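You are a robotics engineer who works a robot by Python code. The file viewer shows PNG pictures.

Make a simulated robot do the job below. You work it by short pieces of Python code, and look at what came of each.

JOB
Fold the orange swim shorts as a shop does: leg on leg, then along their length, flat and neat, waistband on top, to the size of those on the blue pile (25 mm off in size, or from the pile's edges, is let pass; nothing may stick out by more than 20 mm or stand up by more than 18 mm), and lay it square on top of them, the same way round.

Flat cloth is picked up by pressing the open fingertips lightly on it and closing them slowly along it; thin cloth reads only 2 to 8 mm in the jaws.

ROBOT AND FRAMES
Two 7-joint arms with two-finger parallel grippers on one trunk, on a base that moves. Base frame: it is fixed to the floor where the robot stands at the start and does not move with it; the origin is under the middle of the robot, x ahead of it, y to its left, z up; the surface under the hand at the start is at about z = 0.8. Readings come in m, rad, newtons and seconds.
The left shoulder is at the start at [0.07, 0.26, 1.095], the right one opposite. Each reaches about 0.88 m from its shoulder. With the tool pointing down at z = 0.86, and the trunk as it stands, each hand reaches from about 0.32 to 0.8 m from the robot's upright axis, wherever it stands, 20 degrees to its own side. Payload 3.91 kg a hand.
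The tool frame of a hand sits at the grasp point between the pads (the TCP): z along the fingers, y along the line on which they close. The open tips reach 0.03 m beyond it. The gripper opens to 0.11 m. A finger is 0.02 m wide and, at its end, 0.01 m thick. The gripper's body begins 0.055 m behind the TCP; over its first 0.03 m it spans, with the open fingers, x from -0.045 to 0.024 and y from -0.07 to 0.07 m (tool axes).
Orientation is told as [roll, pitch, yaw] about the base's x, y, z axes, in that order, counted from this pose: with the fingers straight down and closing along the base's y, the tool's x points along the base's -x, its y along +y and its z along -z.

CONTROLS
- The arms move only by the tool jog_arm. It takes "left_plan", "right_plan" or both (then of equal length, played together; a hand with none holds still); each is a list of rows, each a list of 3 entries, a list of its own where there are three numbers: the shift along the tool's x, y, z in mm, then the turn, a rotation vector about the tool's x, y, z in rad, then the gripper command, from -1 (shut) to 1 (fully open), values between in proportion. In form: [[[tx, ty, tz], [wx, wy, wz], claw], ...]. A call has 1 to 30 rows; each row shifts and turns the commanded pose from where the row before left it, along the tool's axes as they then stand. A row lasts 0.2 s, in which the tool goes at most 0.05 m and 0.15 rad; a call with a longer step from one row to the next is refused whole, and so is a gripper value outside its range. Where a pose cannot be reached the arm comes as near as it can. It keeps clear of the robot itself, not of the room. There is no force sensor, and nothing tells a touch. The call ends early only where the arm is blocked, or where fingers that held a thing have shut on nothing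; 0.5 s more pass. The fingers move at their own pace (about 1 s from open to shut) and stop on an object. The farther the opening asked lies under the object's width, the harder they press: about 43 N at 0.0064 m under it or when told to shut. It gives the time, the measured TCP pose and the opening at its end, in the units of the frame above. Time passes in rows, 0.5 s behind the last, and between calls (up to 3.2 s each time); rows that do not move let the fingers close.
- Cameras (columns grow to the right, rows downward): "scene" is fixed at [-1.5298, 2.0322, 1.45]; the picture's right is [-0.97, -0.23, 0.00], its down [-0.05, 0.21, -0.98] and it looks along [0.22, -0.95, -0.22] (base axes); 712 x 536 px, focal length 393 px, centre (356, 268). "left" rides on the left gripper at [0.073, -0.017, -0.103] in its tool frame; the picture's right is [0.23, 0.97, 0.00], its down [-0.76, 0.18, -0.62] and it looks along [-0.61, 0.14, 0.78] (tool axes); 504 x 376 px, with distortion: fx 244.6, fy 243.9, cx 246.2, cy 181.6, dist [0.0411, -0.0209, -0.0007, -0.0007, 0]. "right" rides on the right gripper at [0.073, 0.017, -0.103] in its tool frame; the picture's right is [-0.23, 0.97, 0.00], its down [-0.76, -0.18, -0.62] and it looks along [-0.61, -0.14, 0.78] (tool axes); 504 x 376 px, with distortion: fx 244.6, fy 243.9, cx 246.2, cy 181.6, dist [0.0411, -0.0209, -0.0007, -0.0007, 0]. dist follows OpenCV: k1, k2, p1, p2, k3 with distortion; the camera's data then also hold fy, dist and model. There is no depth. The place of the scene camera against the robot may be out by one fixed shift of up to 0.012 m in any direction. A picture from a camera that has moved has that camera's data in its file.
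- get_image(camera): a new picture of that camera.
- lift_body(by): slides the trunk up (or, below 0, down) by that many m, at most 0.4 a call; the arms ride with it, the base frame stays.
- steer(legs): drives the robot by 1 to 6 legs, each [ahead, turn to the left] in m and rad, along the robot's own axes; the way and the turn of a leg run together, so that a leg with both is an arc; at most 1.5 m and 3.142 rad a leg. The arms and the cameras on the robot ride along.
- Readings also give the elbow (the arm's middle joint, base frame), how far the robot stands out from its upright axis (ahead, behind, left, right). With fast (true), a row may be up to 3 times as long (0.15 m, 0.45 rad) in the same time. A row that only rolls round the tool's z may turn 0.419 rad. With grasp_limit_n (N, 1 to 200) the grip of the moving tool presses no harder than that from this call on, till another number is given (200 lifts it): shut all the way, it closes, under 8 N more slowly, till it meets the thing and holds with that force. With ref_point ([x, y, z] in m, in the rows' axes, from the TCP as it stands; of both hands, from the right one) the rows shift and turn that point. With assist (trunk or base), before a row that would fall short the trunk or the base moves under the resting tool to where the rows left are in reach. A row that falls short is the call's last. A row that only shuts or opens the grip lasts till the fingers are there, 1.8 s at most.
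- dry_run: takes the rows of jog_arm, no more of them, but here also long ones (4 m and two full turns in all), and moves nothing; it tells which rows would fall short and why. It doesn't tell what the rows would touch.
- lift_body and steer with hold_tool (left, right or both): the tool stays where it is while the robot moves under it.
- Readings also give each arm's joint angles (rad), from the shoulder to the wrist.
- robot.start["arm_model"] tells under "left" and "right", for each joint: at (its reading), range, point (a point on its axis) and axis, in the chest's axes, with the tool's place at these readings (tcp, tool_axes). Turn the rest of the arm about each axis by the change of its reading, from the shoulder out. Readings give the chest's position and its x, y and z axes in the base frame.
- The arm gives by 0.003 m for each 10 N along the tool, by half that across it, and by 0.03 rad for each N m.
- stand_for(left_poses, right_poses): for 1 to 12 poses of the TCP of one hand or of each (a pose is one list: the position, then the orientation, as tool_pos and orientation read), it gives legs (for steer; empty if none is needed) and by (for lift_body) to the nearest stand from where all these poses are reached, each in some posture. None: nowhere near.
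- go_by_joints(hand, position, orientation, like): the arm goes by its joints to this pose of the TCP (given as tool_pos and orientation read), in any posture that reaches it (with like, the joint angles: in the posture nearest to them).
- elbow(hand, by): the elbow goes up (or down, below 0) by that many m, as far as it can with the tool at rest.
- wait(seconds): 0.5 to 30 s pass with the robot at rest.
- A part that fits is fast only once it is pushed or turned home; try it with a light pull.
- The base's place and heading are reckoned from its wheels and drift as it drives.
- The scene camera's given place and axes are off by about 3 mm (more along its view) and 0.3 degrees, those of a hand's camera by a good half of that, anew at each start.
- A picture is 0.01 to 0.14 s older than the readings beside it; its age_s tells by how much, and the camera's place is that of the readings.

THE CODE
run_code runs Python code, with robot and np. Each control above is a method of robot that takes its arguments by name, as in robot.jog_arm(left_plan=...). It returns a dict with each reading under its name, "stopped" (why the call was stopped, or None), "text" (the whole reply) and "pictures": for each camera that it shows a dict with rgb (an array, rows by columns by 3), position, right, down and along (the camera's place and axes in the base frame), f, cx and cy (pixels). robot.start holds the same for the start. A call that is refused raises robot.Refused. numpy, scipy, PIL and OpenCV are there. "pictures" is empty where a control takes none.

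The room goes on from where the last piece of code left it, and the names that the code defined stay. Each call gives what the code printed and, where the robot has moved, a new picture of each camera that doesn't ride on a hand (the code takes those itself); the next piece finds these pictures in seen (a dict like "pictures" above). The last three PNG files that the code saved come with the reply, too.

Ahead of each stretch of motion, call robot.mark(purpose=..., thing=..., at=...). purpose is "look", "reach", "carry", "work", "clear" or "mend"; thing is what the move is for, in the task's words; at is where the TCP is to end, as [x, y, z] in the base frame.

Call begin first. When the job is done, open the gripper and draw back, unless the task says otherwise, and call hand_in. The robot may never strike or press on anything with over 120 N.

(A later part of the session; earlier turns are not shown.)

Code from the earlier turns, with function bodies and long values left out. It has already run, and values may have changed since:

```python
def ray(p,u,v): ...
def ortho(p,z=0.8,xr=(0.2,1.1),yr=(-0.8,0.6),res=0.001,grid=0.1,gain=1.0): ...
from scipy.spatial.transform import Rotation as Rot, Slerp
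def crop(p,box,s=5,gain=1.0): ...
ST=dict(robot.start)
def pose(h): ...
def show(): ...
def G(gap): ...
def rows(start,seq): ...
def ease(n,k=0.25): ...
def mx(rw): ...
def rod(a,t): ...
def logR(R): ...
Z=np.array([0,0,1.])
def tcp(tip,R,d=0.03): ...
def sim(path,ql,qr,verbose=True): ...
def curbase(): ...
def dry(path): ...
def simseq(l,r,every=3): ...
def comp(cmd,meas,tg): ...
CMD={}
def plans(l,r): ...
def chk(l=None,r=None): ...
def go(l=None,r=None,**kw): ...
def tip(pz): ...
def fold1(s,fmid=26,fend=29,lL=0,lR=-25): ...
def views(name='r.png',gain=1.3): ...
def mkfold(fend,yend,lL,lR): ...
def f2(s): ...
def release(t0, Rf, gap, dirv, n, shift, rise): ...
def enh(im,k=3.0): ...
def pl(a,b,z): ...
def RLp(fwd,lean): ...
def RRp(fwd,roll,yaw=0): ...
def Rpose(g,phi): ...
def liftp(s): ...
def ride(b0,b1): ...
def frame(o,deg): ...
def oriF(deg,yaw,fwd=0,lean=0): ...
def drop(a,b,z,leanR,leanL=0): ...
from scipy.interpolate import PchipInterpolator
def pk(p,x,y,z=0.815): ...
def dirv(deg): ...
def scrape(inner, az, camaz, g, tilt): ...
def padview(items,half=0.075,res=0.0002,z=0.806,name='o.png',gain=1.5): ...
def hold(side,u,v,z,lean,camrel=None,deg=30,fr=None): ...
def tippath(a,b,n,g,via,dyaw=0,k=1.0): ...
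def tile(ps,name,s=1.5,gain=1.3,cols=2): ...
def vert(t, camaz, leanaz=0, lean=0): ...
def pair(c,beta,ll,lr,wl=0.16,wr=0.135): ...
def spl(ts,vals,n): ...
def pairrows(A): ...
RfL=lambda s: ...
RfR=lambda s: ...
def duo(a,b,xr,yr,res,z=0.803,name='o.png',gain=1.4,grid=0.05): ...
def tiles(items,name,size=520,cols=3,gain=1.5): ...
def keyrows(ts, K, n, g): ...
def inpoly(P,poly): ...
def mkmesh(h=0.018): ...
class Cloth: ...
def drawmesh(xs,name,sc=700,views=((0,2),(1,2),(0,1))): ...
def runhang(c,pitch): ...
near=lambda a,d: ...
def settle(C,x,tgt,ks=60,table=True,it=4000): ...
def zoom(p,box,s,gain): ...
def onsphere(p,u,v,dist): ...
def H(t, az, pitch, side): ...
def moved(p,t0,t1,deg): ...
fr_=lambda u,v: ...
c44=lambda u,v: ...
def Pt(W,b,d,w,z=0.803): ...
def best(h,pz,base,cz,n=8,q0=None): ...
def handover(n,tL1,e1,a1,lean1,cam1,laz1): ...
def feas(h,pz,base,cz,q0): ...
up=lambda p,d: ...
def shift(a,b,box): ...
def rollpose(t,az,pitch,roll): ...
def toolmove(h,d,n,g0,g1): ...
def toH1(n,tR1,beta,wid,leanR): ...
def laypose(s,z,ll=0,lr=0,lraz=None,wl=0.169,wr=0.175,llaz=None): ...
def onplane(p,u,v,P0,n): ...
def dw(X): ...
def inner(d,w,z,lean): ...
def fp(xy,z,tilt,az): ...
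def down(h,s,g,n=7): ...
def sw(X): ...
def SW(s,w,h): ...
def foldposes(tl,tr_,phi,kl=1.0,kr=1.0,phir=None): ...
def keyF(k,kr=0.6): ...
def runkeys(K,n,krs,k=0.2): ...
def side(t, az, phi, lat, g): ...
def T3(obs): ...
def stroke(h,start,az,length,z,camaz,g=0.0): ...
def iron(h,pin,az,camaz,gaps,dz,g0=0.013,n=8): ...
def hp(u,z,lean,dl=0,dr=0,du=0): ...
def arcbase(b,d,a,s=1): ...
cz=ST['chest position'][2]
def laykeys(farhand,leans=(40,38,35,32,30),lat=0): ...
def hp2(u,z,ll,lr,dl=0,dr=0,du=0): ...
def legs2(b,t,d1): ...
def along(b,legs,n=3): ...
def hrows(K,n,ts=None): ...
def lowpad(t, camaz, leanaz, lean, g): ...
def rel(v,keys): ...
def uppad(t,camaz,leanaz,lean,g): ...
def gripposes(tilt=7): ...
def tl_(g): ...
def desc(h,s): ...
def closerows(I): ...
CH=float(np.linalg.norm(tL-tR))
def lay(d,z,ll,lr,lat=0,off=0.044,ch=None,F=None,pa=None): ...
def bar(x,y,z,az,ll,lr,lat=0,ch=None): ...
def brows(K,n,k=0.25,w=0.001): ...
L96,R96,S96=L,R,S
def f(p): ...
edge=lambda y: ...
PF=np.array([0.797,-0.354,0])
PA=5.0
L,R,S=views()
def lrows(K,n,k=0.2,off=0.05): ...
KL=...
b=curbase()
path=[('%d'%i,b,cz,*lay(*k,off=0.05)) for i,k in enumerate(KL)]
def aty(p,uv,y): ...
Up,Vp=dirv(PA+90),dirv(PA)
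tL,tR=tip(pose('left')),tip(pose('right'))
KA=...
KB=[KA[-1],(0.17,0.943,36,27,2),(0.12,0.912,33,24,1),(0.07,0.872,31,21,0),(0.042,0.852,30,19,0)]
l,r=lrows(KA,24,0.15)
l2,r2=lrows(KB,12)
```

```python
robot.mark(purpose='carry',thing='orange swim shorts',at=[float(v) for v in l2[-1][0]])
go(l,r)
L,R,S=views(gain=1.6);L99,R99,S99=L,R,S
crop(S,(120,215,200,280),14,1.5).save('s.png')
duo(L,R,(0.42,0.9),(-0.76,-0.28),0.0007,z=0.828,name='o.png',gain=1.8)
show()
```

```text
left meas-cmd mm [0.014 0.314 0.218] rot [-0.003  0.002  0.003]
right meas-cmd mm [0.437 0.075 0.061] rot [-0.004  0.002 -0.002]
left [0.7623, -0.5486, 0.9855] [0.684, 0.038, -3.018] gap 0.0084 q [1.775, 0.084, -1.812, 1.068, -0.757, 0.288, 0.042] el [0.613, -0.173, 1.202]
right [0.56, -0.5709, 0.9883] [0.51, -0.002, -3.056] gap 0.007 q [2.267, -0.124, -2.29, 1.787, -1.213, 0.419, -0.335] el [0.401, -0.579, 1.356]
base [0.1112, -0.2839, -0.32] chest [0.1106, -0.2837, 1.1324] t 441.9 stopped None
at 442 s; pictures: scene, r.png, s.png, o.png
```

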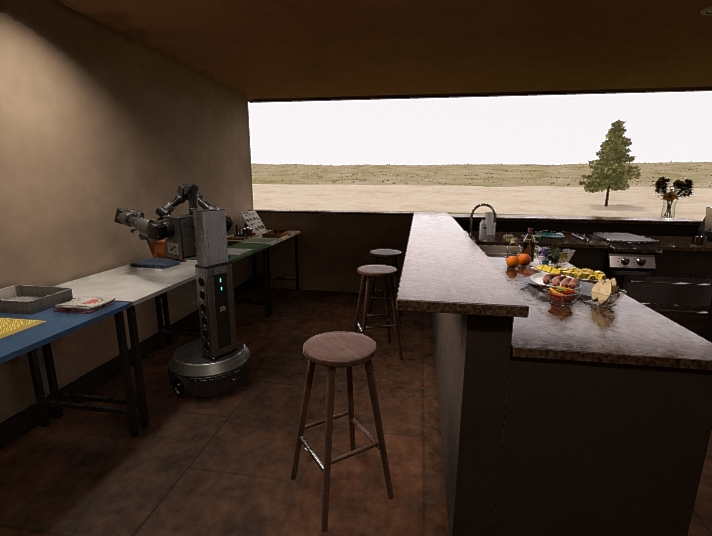

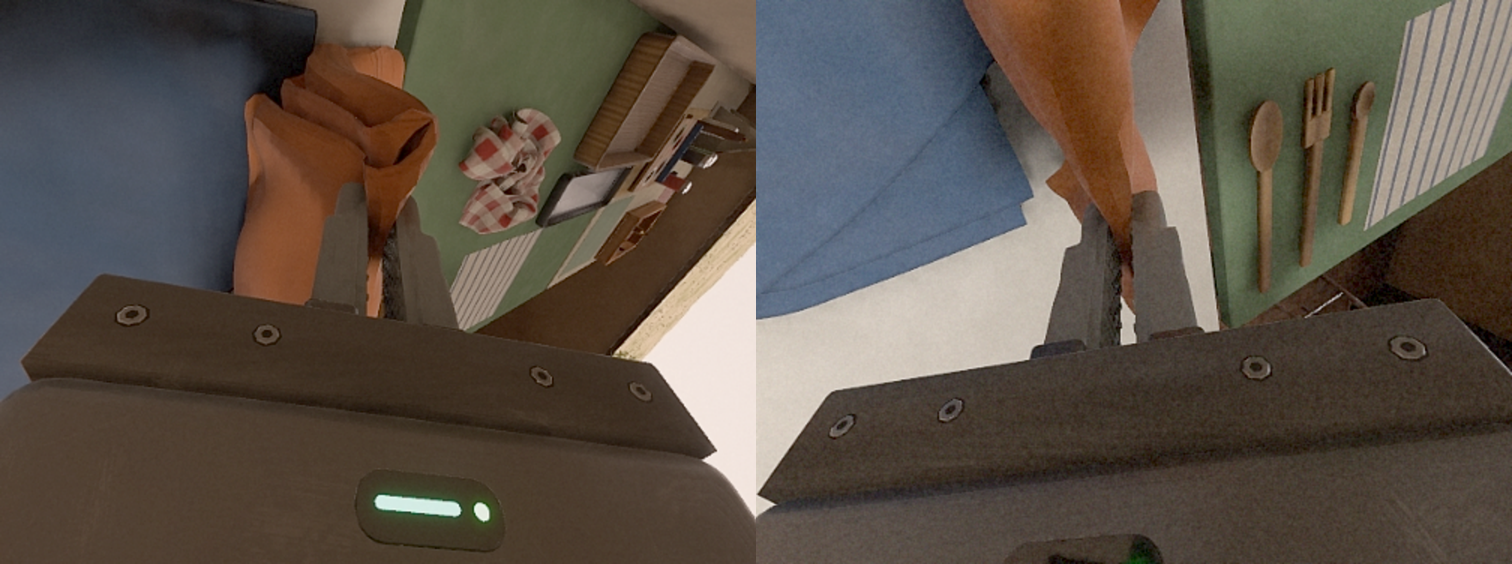

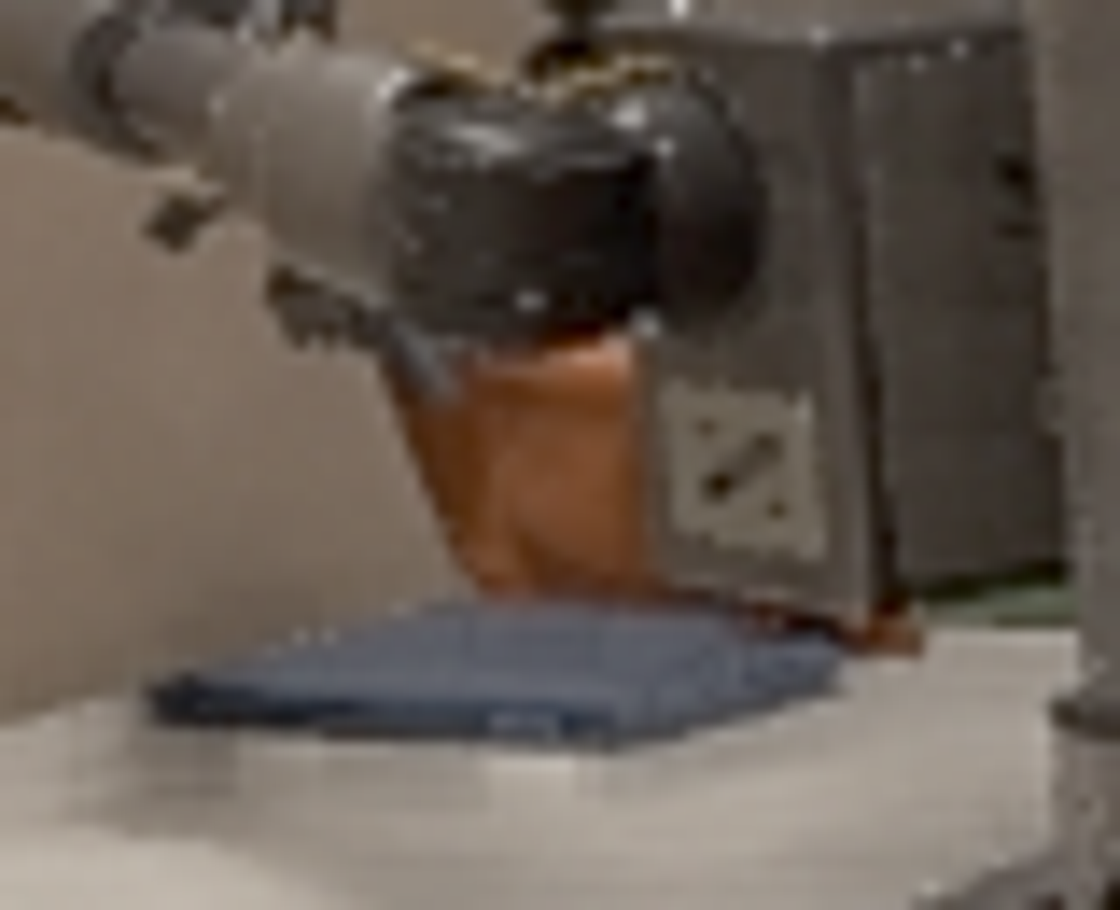

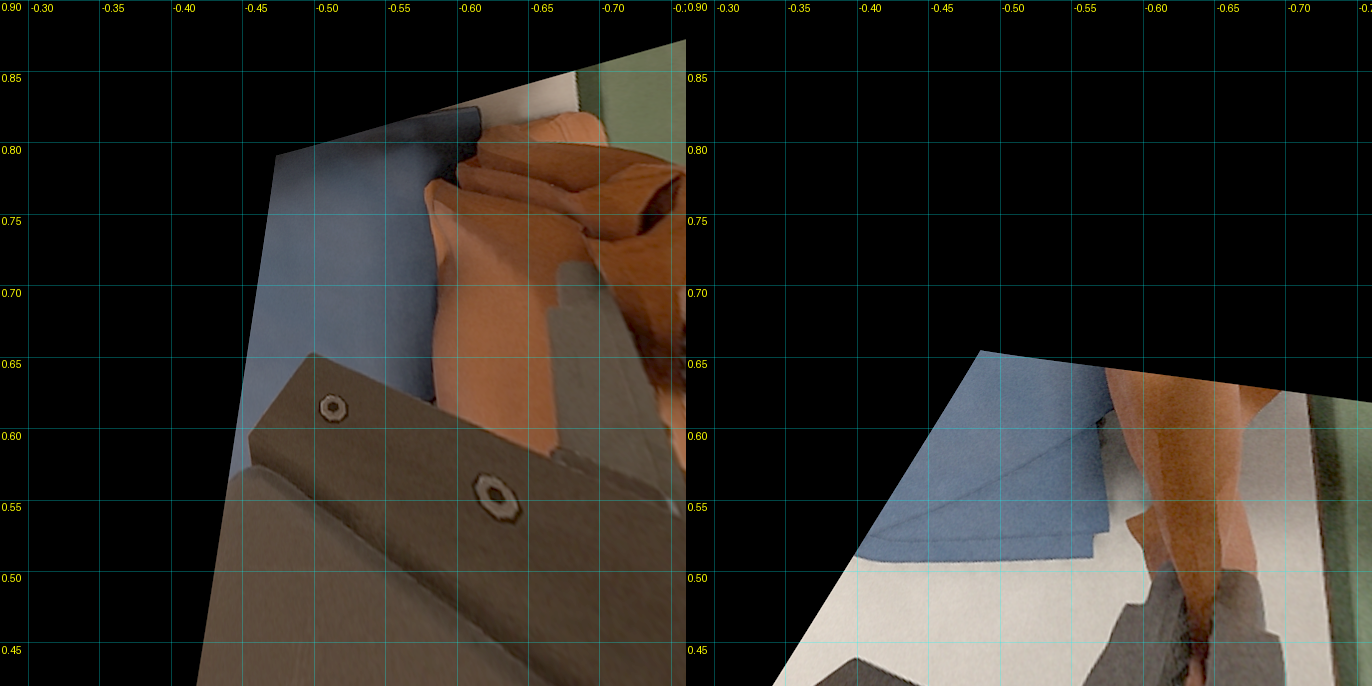

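```python
def lrows2(K,n,k=0.2):
    K=np.array(K,float);ts=np.r_[0,np.cumsum(np.hypot(np.diff(K[:,0]),np.diff(K[:,1])))]
    f=PchipInterpolator(ts,K);l=[];r=[]
    for s in ease(n,k):
        a,b=lay(*f(s*ts[-1]));l.append((*a,-1));r.append((*b,-1))
    return l,r
KB=[(0.21,0.962,39,29,3,0.05),(0.17,0.943,36,27,2,0.049),(0.12,0.912,33,24,1,0.048),(0.07,0.874,31,21,0,0.047),(0.044,0.856,30,19,0,0.047)]
l,r=lrows2(KB,14)
print(mx(rows(CMD['left'],l)),mx(rows(CMD['right'],r)))
if chk(l,r): go(l,r)
L,R,S=views(gain=1.6);L100,R100,S100=L,R,S
crop(S,(120,215,200,280),14,1.5).save('s.png')
duo(L,R,(0.42,0.9),(-0.76,-0.28),0.0007,z=0.838,name='o.png',gain=1.8)
show()
```

```text
(np.float64(16.201648126039526), np.float64(0.020286377202447952)) (np.float64(16.06930720348578), np.float64(0.017))
every row is in reach
left meas-cmd mm [ 0.094 -0.114 -0.681] rot [-0.006  0.003 -0.002]
right meas-cmd mm [ 0.6   -0.195 -0.166] rot [-0.004  0.002  0.   ]
left [0.7528, -0.3871, 0.8813] [0.529, -0.003, -3.056] gap 0.0086 q [1.681, 0.429, -1.874, 1.442, -0.796, 0.194, -0.065] el [0.637, -0.046, 1.163]
right [0.5491, -0.4103, 0.8842] [0.335, -0.002, -3.054] gap 0.007 q [2.005, -0.353, -2.124, 1.621, -1.203, 0.36, -0.108] el [0.449, -0.505, 1.264]
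base [0.1113, -0.2839, -0.32] chest [0.1107, -0.2834, 1.1332] t 445.5 stopped None
at 446 s; pictures: scene, r.png, s.png, o.png
```

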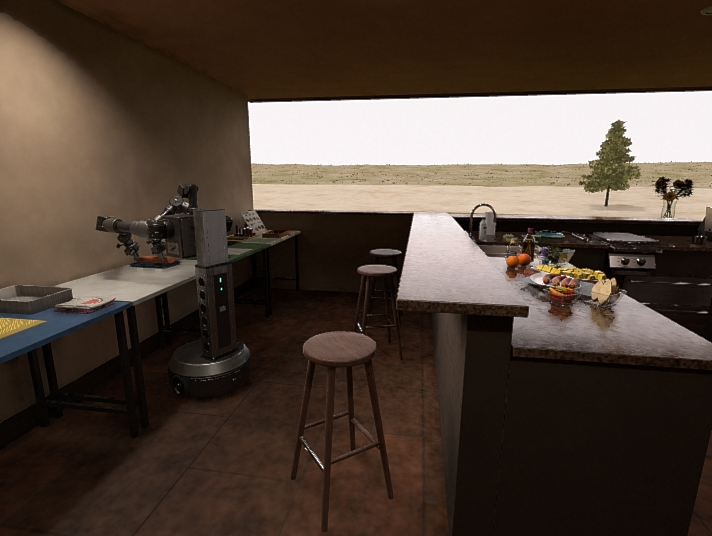

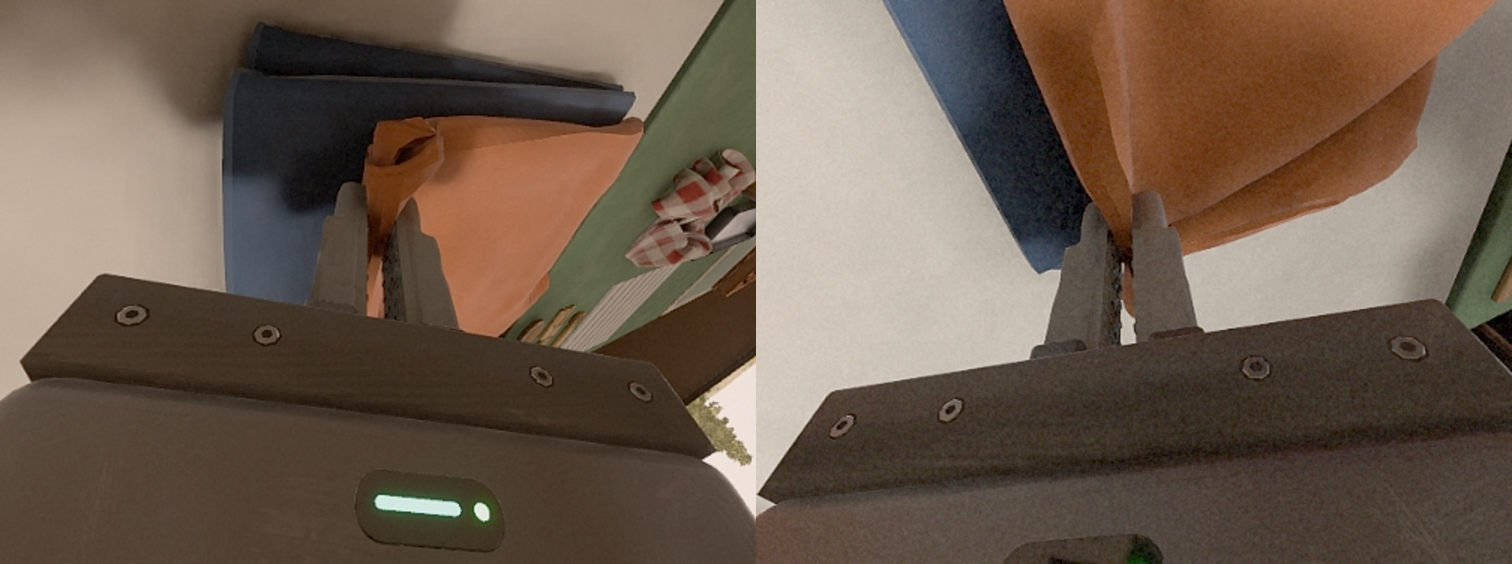

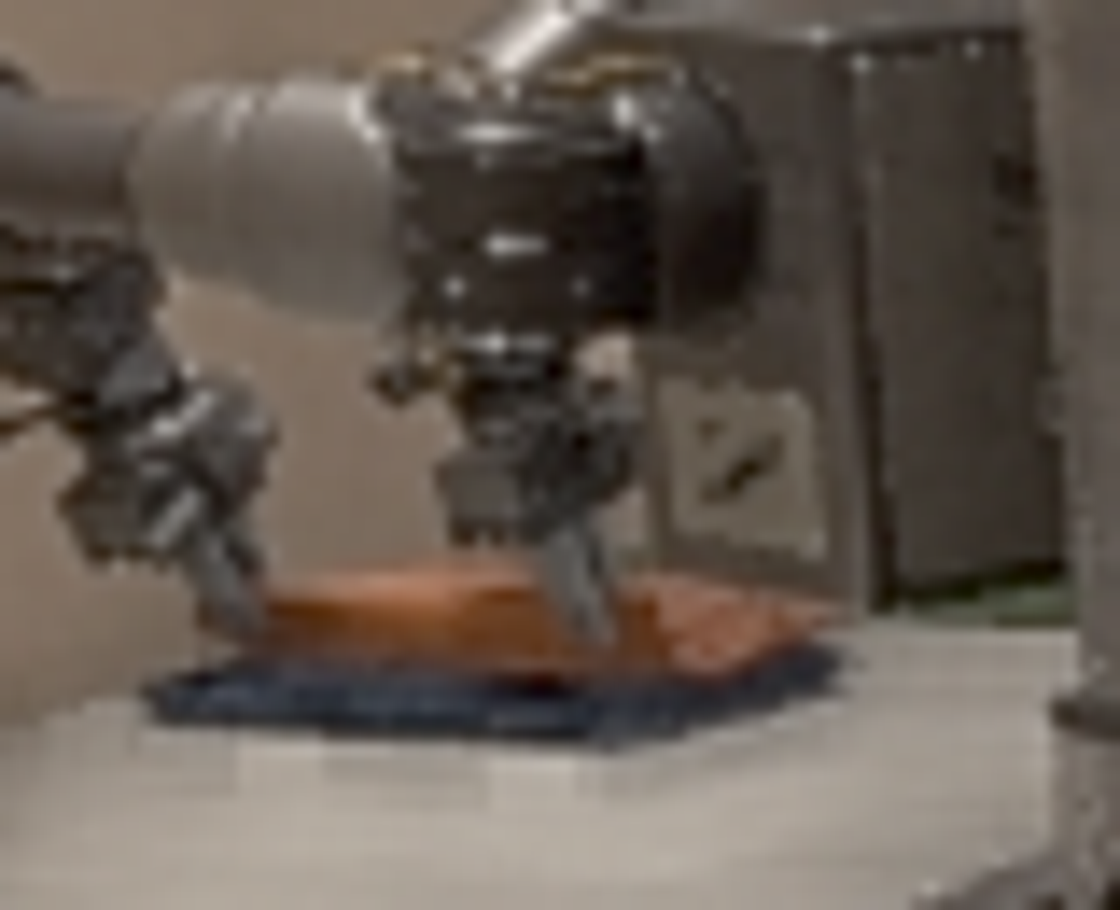

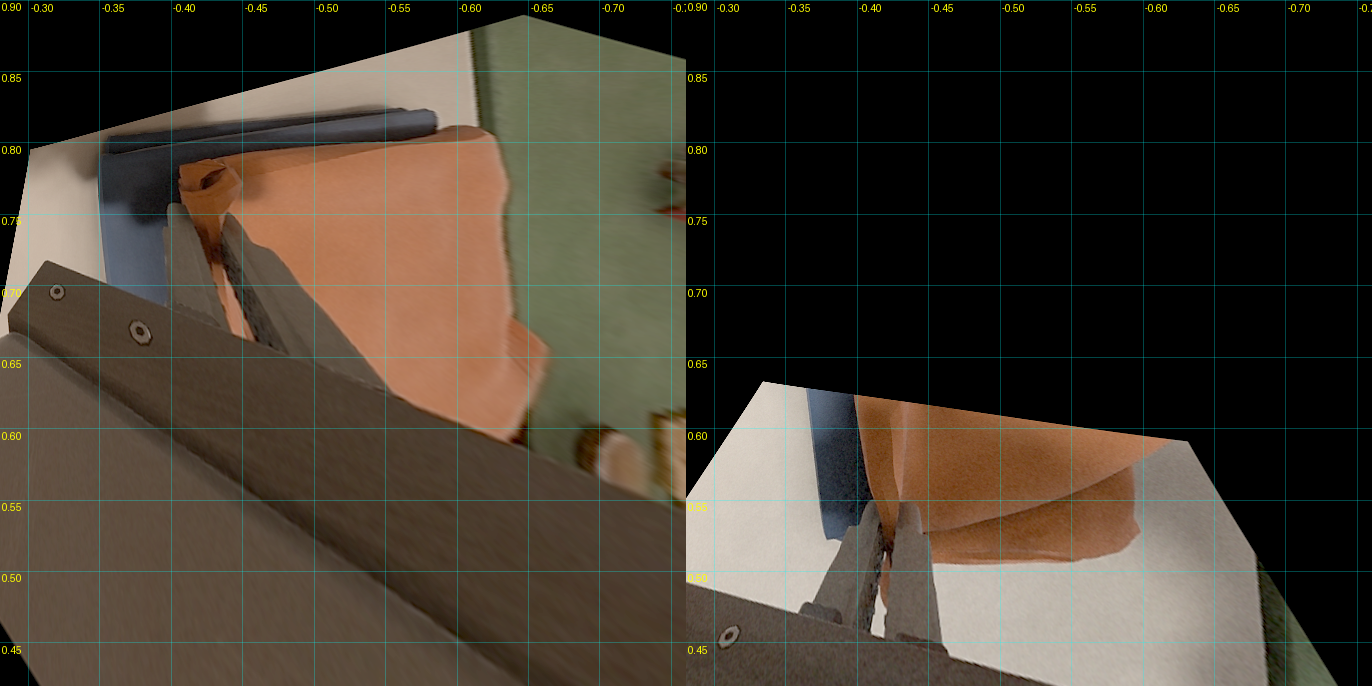

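```python
def pp(d,off,z): return PF-Vp*off-Up*d+Z*z
kk=[(0.039,0.045,0.852,30,18),(0.033,0.042,0.847,30,17),(0.028,0.040,0.842,30,16),(0.025,0.039,0.839,30,15)]
l=[(*lay(d,z,a,b,0,o)[0],-1) for d,o,z,a,b in kk];r=[(*lay(d,z,a,b,0,o)[1],-1) for d,o,z,a,b in kk]
for g in (0.018,0.03):
    l.append(lowpad(pp(0.0213,0.039,0.837),PA,PA-90,30,g));r.append(lowpad(pp(0.0216,0.039+CH,0.838),PA,PA-90,15,g))
print(mx(rows(CMD['left'],l)),mx(rows(CMD['right'],r)))
robot.mark(purpose='carry',thing='orange swim shorts',at=[float(v) for v in l[3][0]])
if chk(l,r): go(l,r)
L,R,S=views(gain=1.6);L101,R101,S101=L,R,S
crop(S,(120,215,200,280),14,1.5).save('s.png')
duo(L,R,(0.42,0.9),(-0.76,-0.28),0.0007,z=0.834,name='o.png',gain=1.8)
show()
```

```text
(np.float64(8.366439864123807), np.float64(0.0)) (np.float64(7.919016353057998), np.float64(0.01745))
every row is in reach
left meas-cmd mm [ 0.17   0.916 -0.081] rot [-0.001 -0.     0.001]
right meas-cmd mm [0.545 0.521 0.24 ] rot [-0.005 -0.002 -0.002]
left [0.76, -0.3757, 0.8704] [0.525, 0.0, -3.053] gap 0.0305 q [1.681, 0.442, -1.915, 1.431, -0.761, 0.204, -0.079] el [0.637, -0.04, 1.161]
right [0.5565, -0.403, 0.8711] [0.267, 0.002, -3.056] gap 0.03 q [1.967, -0.326, -2.122, 1.597, -1.161, 0.335, -0.126] el [0.454, -0.516, 1.252]
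base [0.1112, -0.2839, -0.32] chest [0.1107, -0.2831, 1.1324] t 447.8 stopped None
at 448 s; pictures: scene, r.png, s.png, o.png
```

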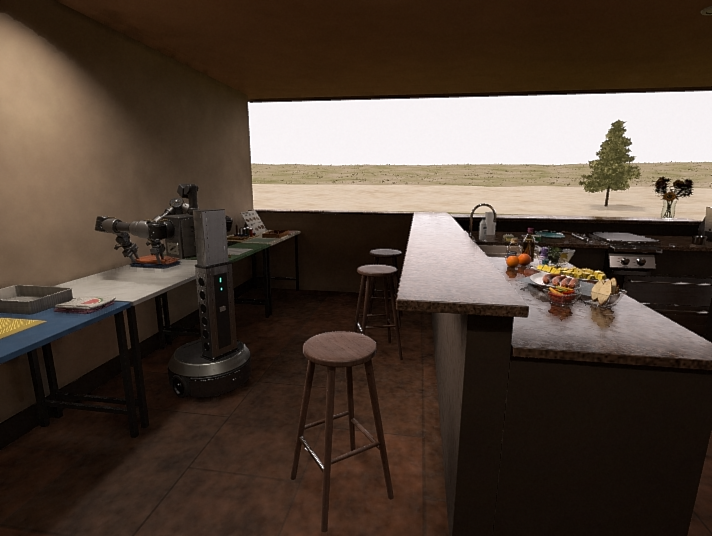

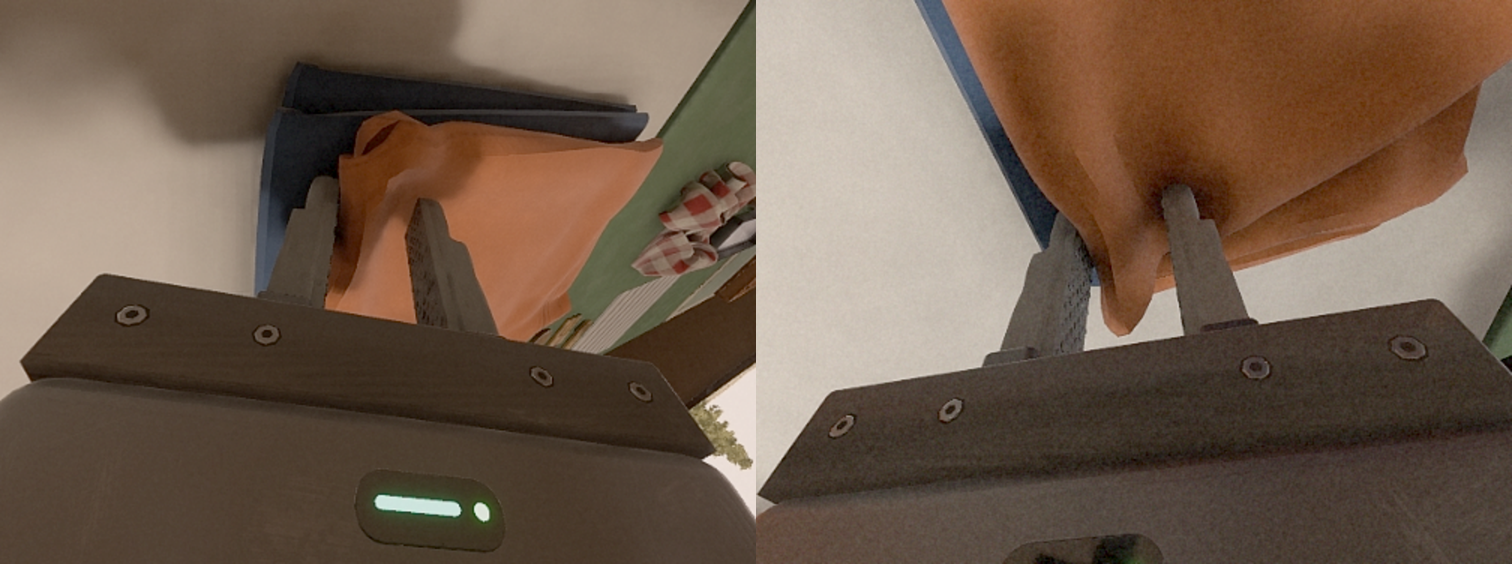

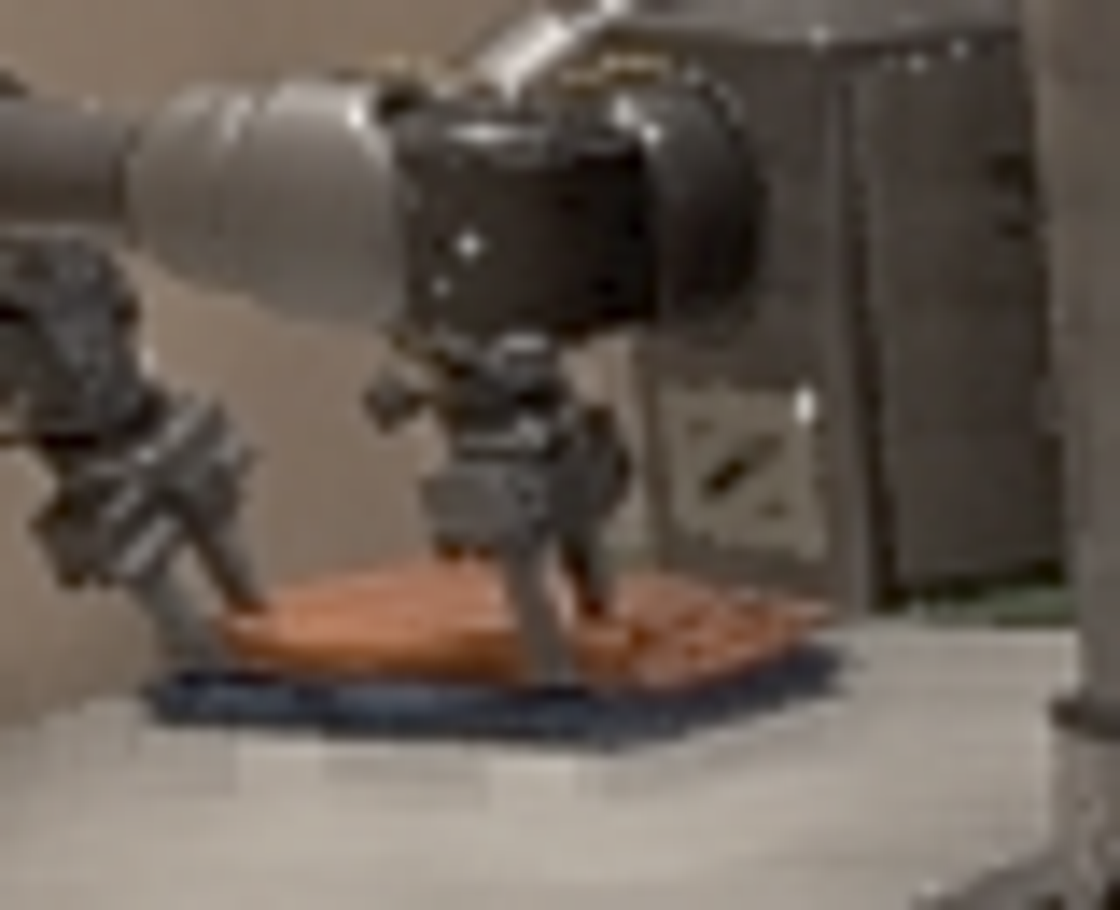

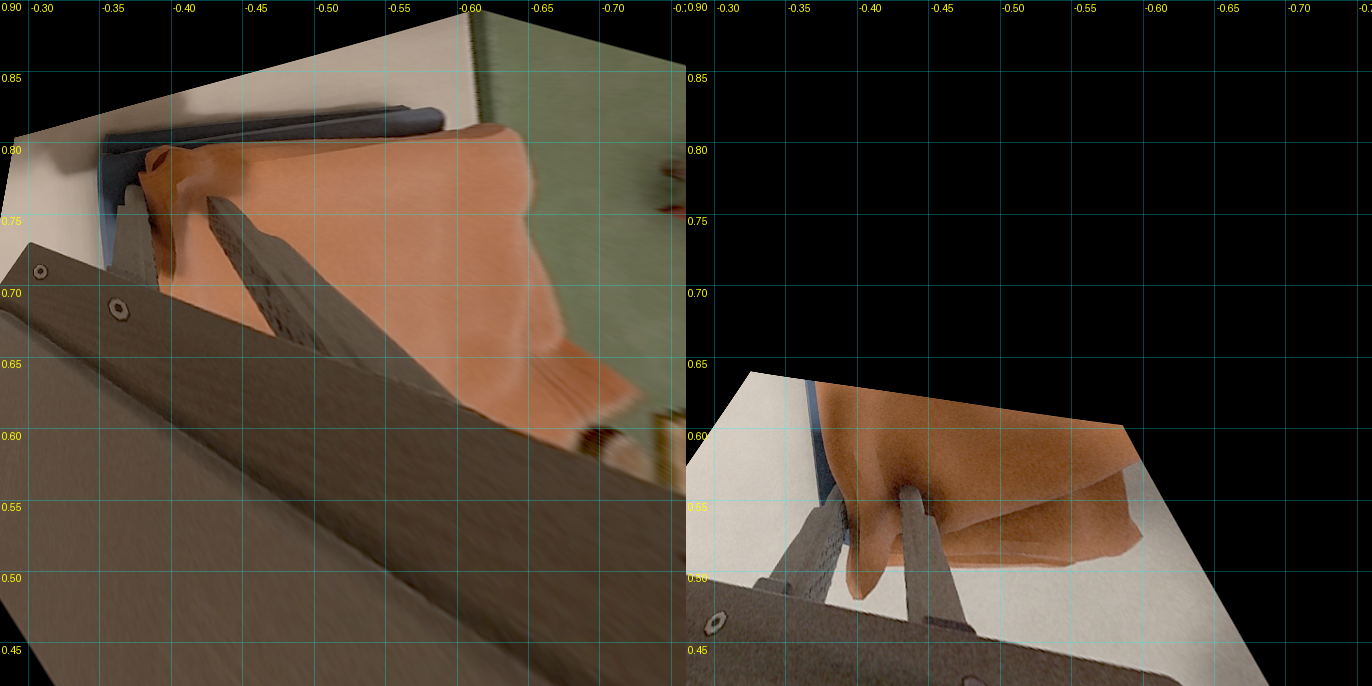

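```python
kl=[(0.042,0.849,25,0.03),(0.034,0.846,19,0.03),(0.022,0.843,14,0.03),(0.008,0.842,10,0.03),(-0.006,0.842,7,0.03),(-0.018,0.845,5,0.03),(-0.024,0.86,5,0.03),(-0.022,0.885,6,0.035)]
kr=[(0.044,0.844,12,0.03),(0.035,0.843,9,0.03),(0.023,0.842,6,0.03),(0.009,0.841,3,0.03),(-0.005,0.841,1,0.03),(-0.016,0.844,0,0.03),(-0.021,0.86,0,0.03),(-0.019,0.885,0,0.035)]
l=[uppad(pp(d,0.039,z),PA,PA-90,le,g) for d,z,le,g in kl];r=[uppad(pp(d,0.039+CH,z),PA,PA-90,le,g) for d,z,le,g in kr]
def latl(pz,a):
    Rr=rod(dirv(PA+90),-np.radians(a))@pz[1];return tcp(tip(pz),Rr),Rr
vl_=latl(vert(pp(0.10,0.035,1.03),PA,PA-90,14),12);vr_=latl(vert(pp(0.19,0.225,1.0),PA,PA-90,5),10)
def gramp(s,g0,g1): return [(p[0],p[1],G(g0+(g1-g0)*min(1,(i+1)/6))) for i,p in enumerate(s)]
l+=gramp(tippath(l[-1][:2],vl_,9,0,pp(-0.005,0.039,0.99)),0.035,0.11);r+=gramp(tippath(r[-1][:2],vr_,9,0,pp(0.0,0.24,0.98)),0.035,0.11)
print(mx(rows(CMD['left'],l)),mx(rows(CMD['right'],r)));ok=chk(l,r);simseq(l,r,2)
print((vl_[0]+vl_[1]@np.array([0.073,-0.017,-0.103])).round(3))
```

```text
(np.float64(26.830519059459135), np.float64(0.10472)) (np.float64(43.58349589007289), np.float64(0.05236))
every row is in reach
 0 L 0.000 0.00 [ 1.62  0.41 -1.76  1.37 -0.98  0.16 -0.15] R 0.000 0.00 [ 1.91 -0.28 -2.04  1.6  -1.22  0.29 -0.16] arm 0.074 chest 0.213
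 2 L 0.000 0.00 [ 1.69  0.32 -1.85  1.28 -1.12  0.22 -0.14] R 0.000 0.00 [ 1.88 -0.23 -1.99  1.61 -1.18  0.27 -0.15] arm 0.072 chest 0.220
 4 L 0.000 0.00 [ 1.75  0.28 -1.95  1.28 -1.17  0.27 -0.13] R 0.000 0.00 [ 1.85 -0.23 -1.94  1.6  -1.15  0.26 -0.15] arm 0.071 chest 0.221
 6 L 0.000 0.00 [ 1.81  0.3  -2.    1.32 -1.19  0.31 -0.12] R 0.000 0.00 [ 1.9  -0.25 -1.92  1.6  -1.14  0.31 -0.12] arm 0.071 chest 0.214
 8 L 0.000 0.00 [ 1.88  0.31 -2.    1.36 -1.18  0.36 -0.09] R 0.000 0.00 [ 1.99 -0.23 -1.9   1.62 -1.12  0.37 -0.11] arm 0.071 chest 0.208
10 L 0.000 0.00 [ 1.96  0.28 -2.    1.36 -1.18  0.38 -0.05] R 0.000 0.00 [ 2.09 -0.15 -1.9   1.7  -1.12  0.4  -0.11] arm 0.071 chest 0.206
12 L 0.000 0.00 [ 2.02  0.21 -1.99  1.31 -1.17  0.4  -0.03] R 0.000 0.00 [ 2.16 -0.04 -1.92  1.76 -1.13  0.4  -0.17] arm 0.068 chest 0.213
14 L 0.000 0.00 [ 2.05  0.11 -1.98  1.2  -1.17  0.42 -0.03] R 0.000 0.00 [ 2.2   0.12 -1.96  1.8  -1.15  0.38 -0.3 ] arm 0.071 chest 0.223
16 L 0.000 0.00 [ 2.06  0.03 -1.98  1.08 -1.17  0.43 -0.05] R 0.000 0.00 [ 2.2   0.24 -2.    1.8  -1.18  0.34 -0.44] arm 0.081 chest 0.231
[ 0.812 -0.404  1.167]
at 448 s; pictures: scene
```

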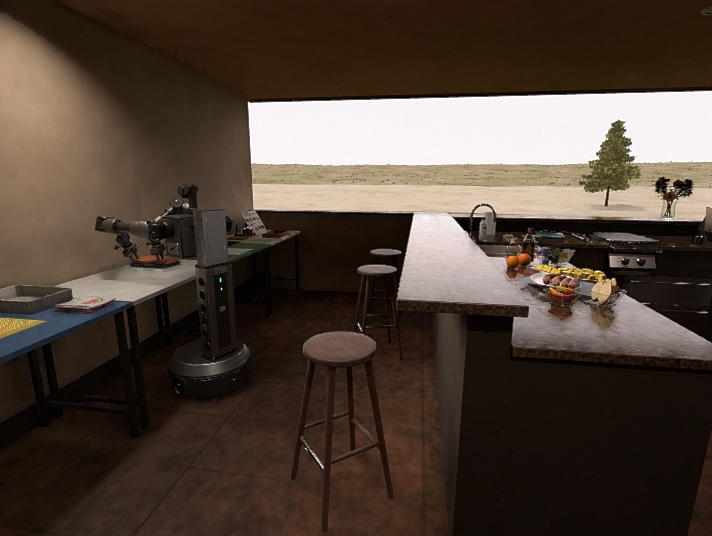

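```python
robot.mark(purpose='clear',thing='orange swim shorts',at=[float(v) for v in l[7][0]])
go(l[:8],r[:8]);lup,rup=l[8:],r[8:]
L,R,S=views(gain=1.6);L102,R102,S102=L,R,S
crop(S,(120,215,200,280),14,1.5).save('s.png')
duo(L,R,(0.42,0.9),(-0.76,-0.28),0.0007,z=0.838,name='o.png',gain=1.8)
show()
```

```text
left meas-cmd mm [ 0.559  0.321 -0.406] rot [ 0.006 -0.001  0.003]
right meas-cmd mm [ 0.895  0.144 -0.7  ] rot [ 0.002  0.004 -0.002]
left [0.755, -0.3147, 0.9126] [0.099, 0.002, -3.051] gap 0.0354 q [1.874, 0.298, -2.046, 1.351, -1.152, 0.372, -0.082] el [0.624, -0.089, 1.23]
right [0.5512, -0.3388, 0.9143] [-0.002, -0.004, -3.056] gap 0.0348 q [1.995, -0.25, -1.957, 1.614, -1.056, 0.393, -0.089] el [0.449, -0.541, 1.27]
base [0.1112, -0.2839, -0.32] chest [0.111, -0.2833, 1.1328] t 450.5 stopped None
at 451 s; pictures: scene, r.png, s.png, o.png
```

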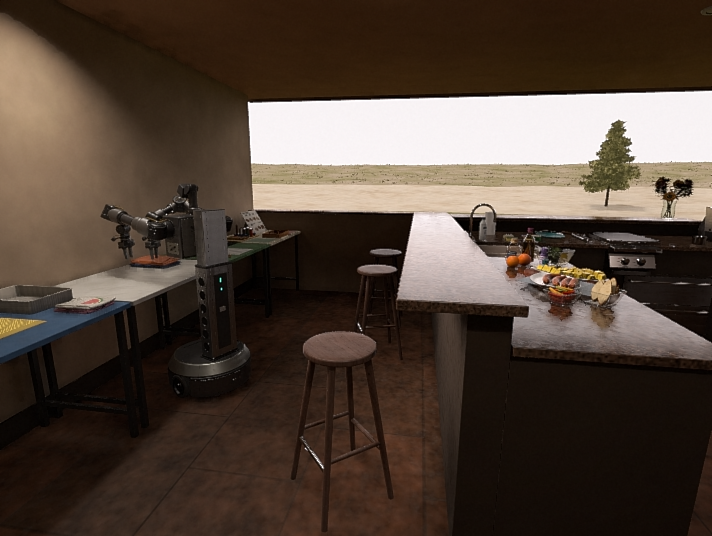

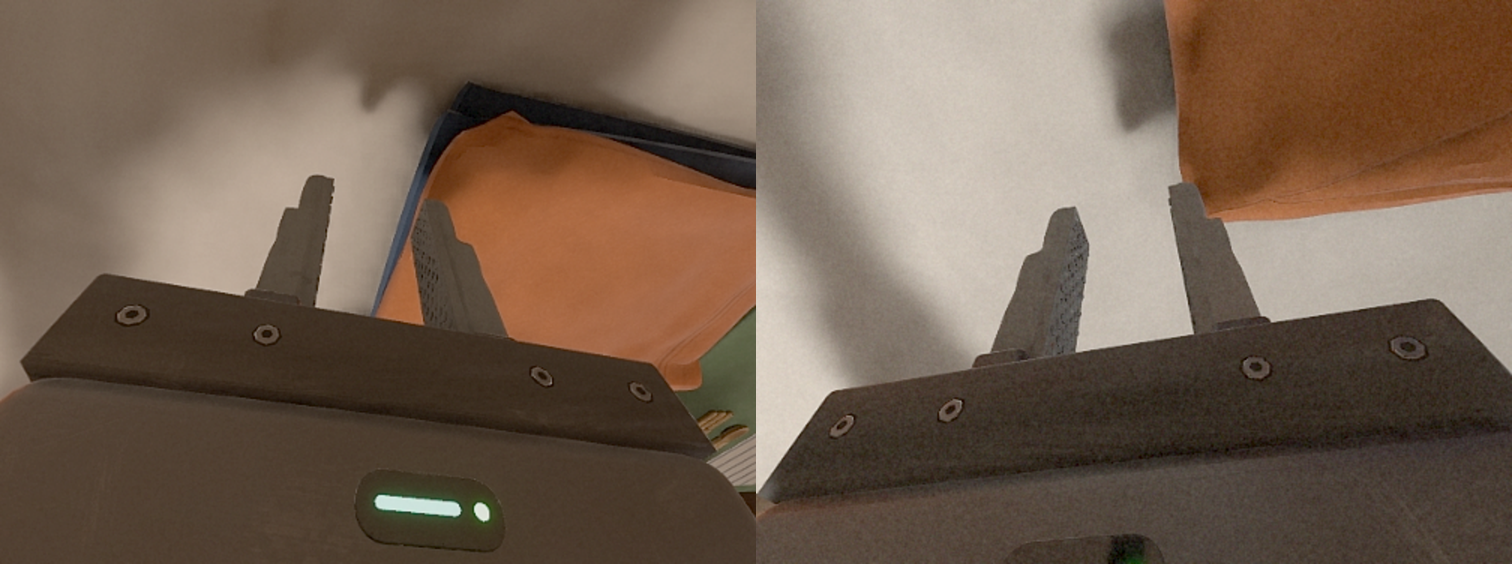

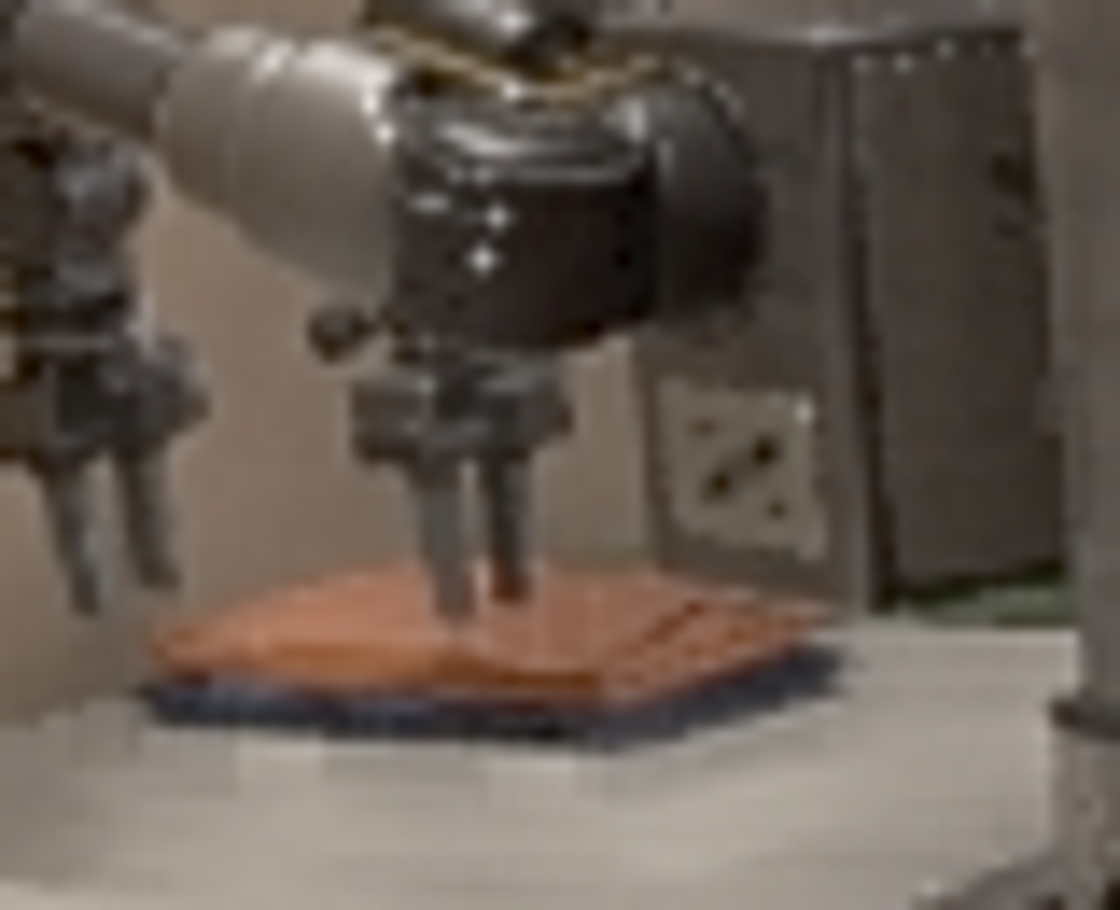

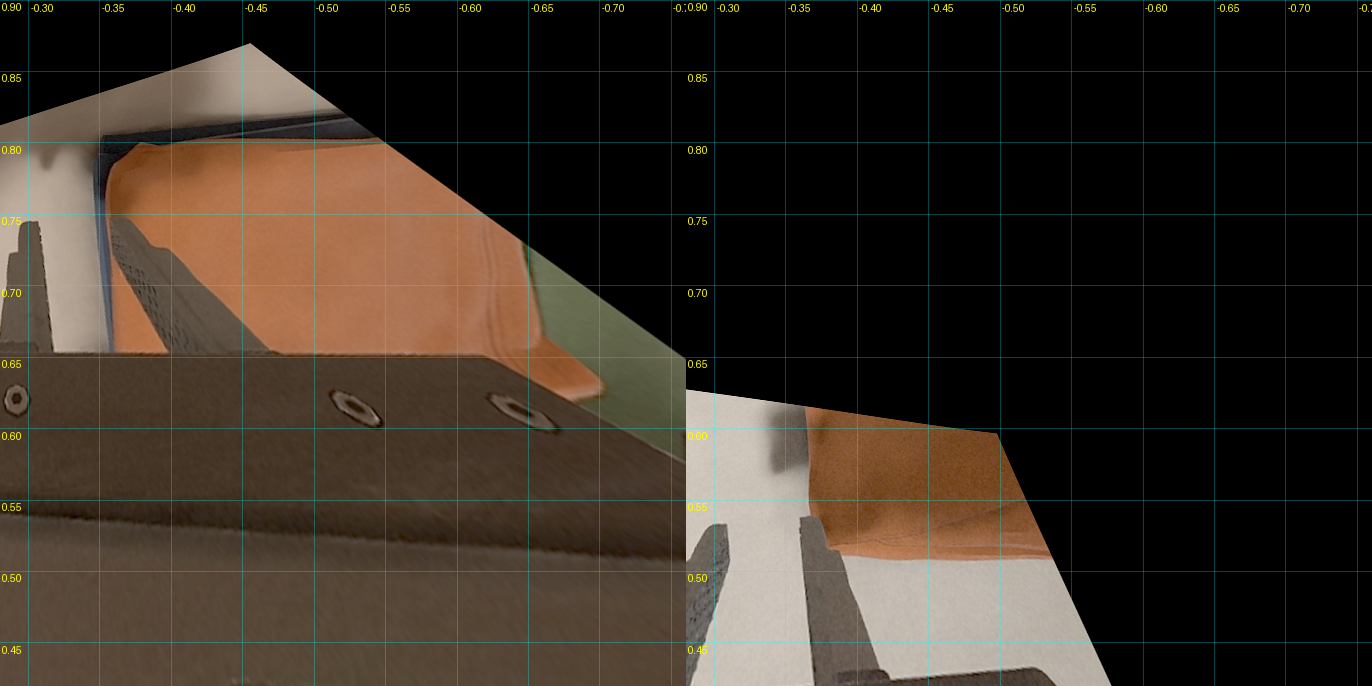

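```python
robot.mark(purpose='clear',thing='orange swim shorts',at=[float(v) for v in lup[-1][0]])
go(lup,rup)
L,R,S=views(gain=1.6);L103,R103,S103=L,R,S
crop(S,(120,215,200,280),14,1.5).save('s.png')
duo(L,R,(0.44,0.88),(-0.72,-0.30),0.0006,z=0.84,name='o.png',gain=1.8)
show()
```

```text
left meas-cmd mm [ 0.413 -0.233 -0.573] rot [ 0.    -0.001  0.001]
right meas-cmd mm [ 0.282  0.035 -0.132] rot [0.001 0.002 0.002]
left [0.7646, -0.4502, 1.0579] [0.244, 0.21, -3.053] gap 0.1099 q [2.058, 0.021, -1.984, 1.072, -1.164, 0.435, -0.054] el [0.575, -0.185, 1.3]
right [0.5843, -0.5607, 1.0293] [0.086, 0.173, -3.053] gap 0.1096 q [2.232, 0.225, -2.051, 1.801, -1.122, 0.363, -0.426] el [0.366, -0.703, 1.352]
base [0.1112, -0.2839, -0.32] chest [0.1106, -0.2833, 1.133] t 453.3 stopped None
at 453 s; pictures: scene, r.png, s.png, o.png
```

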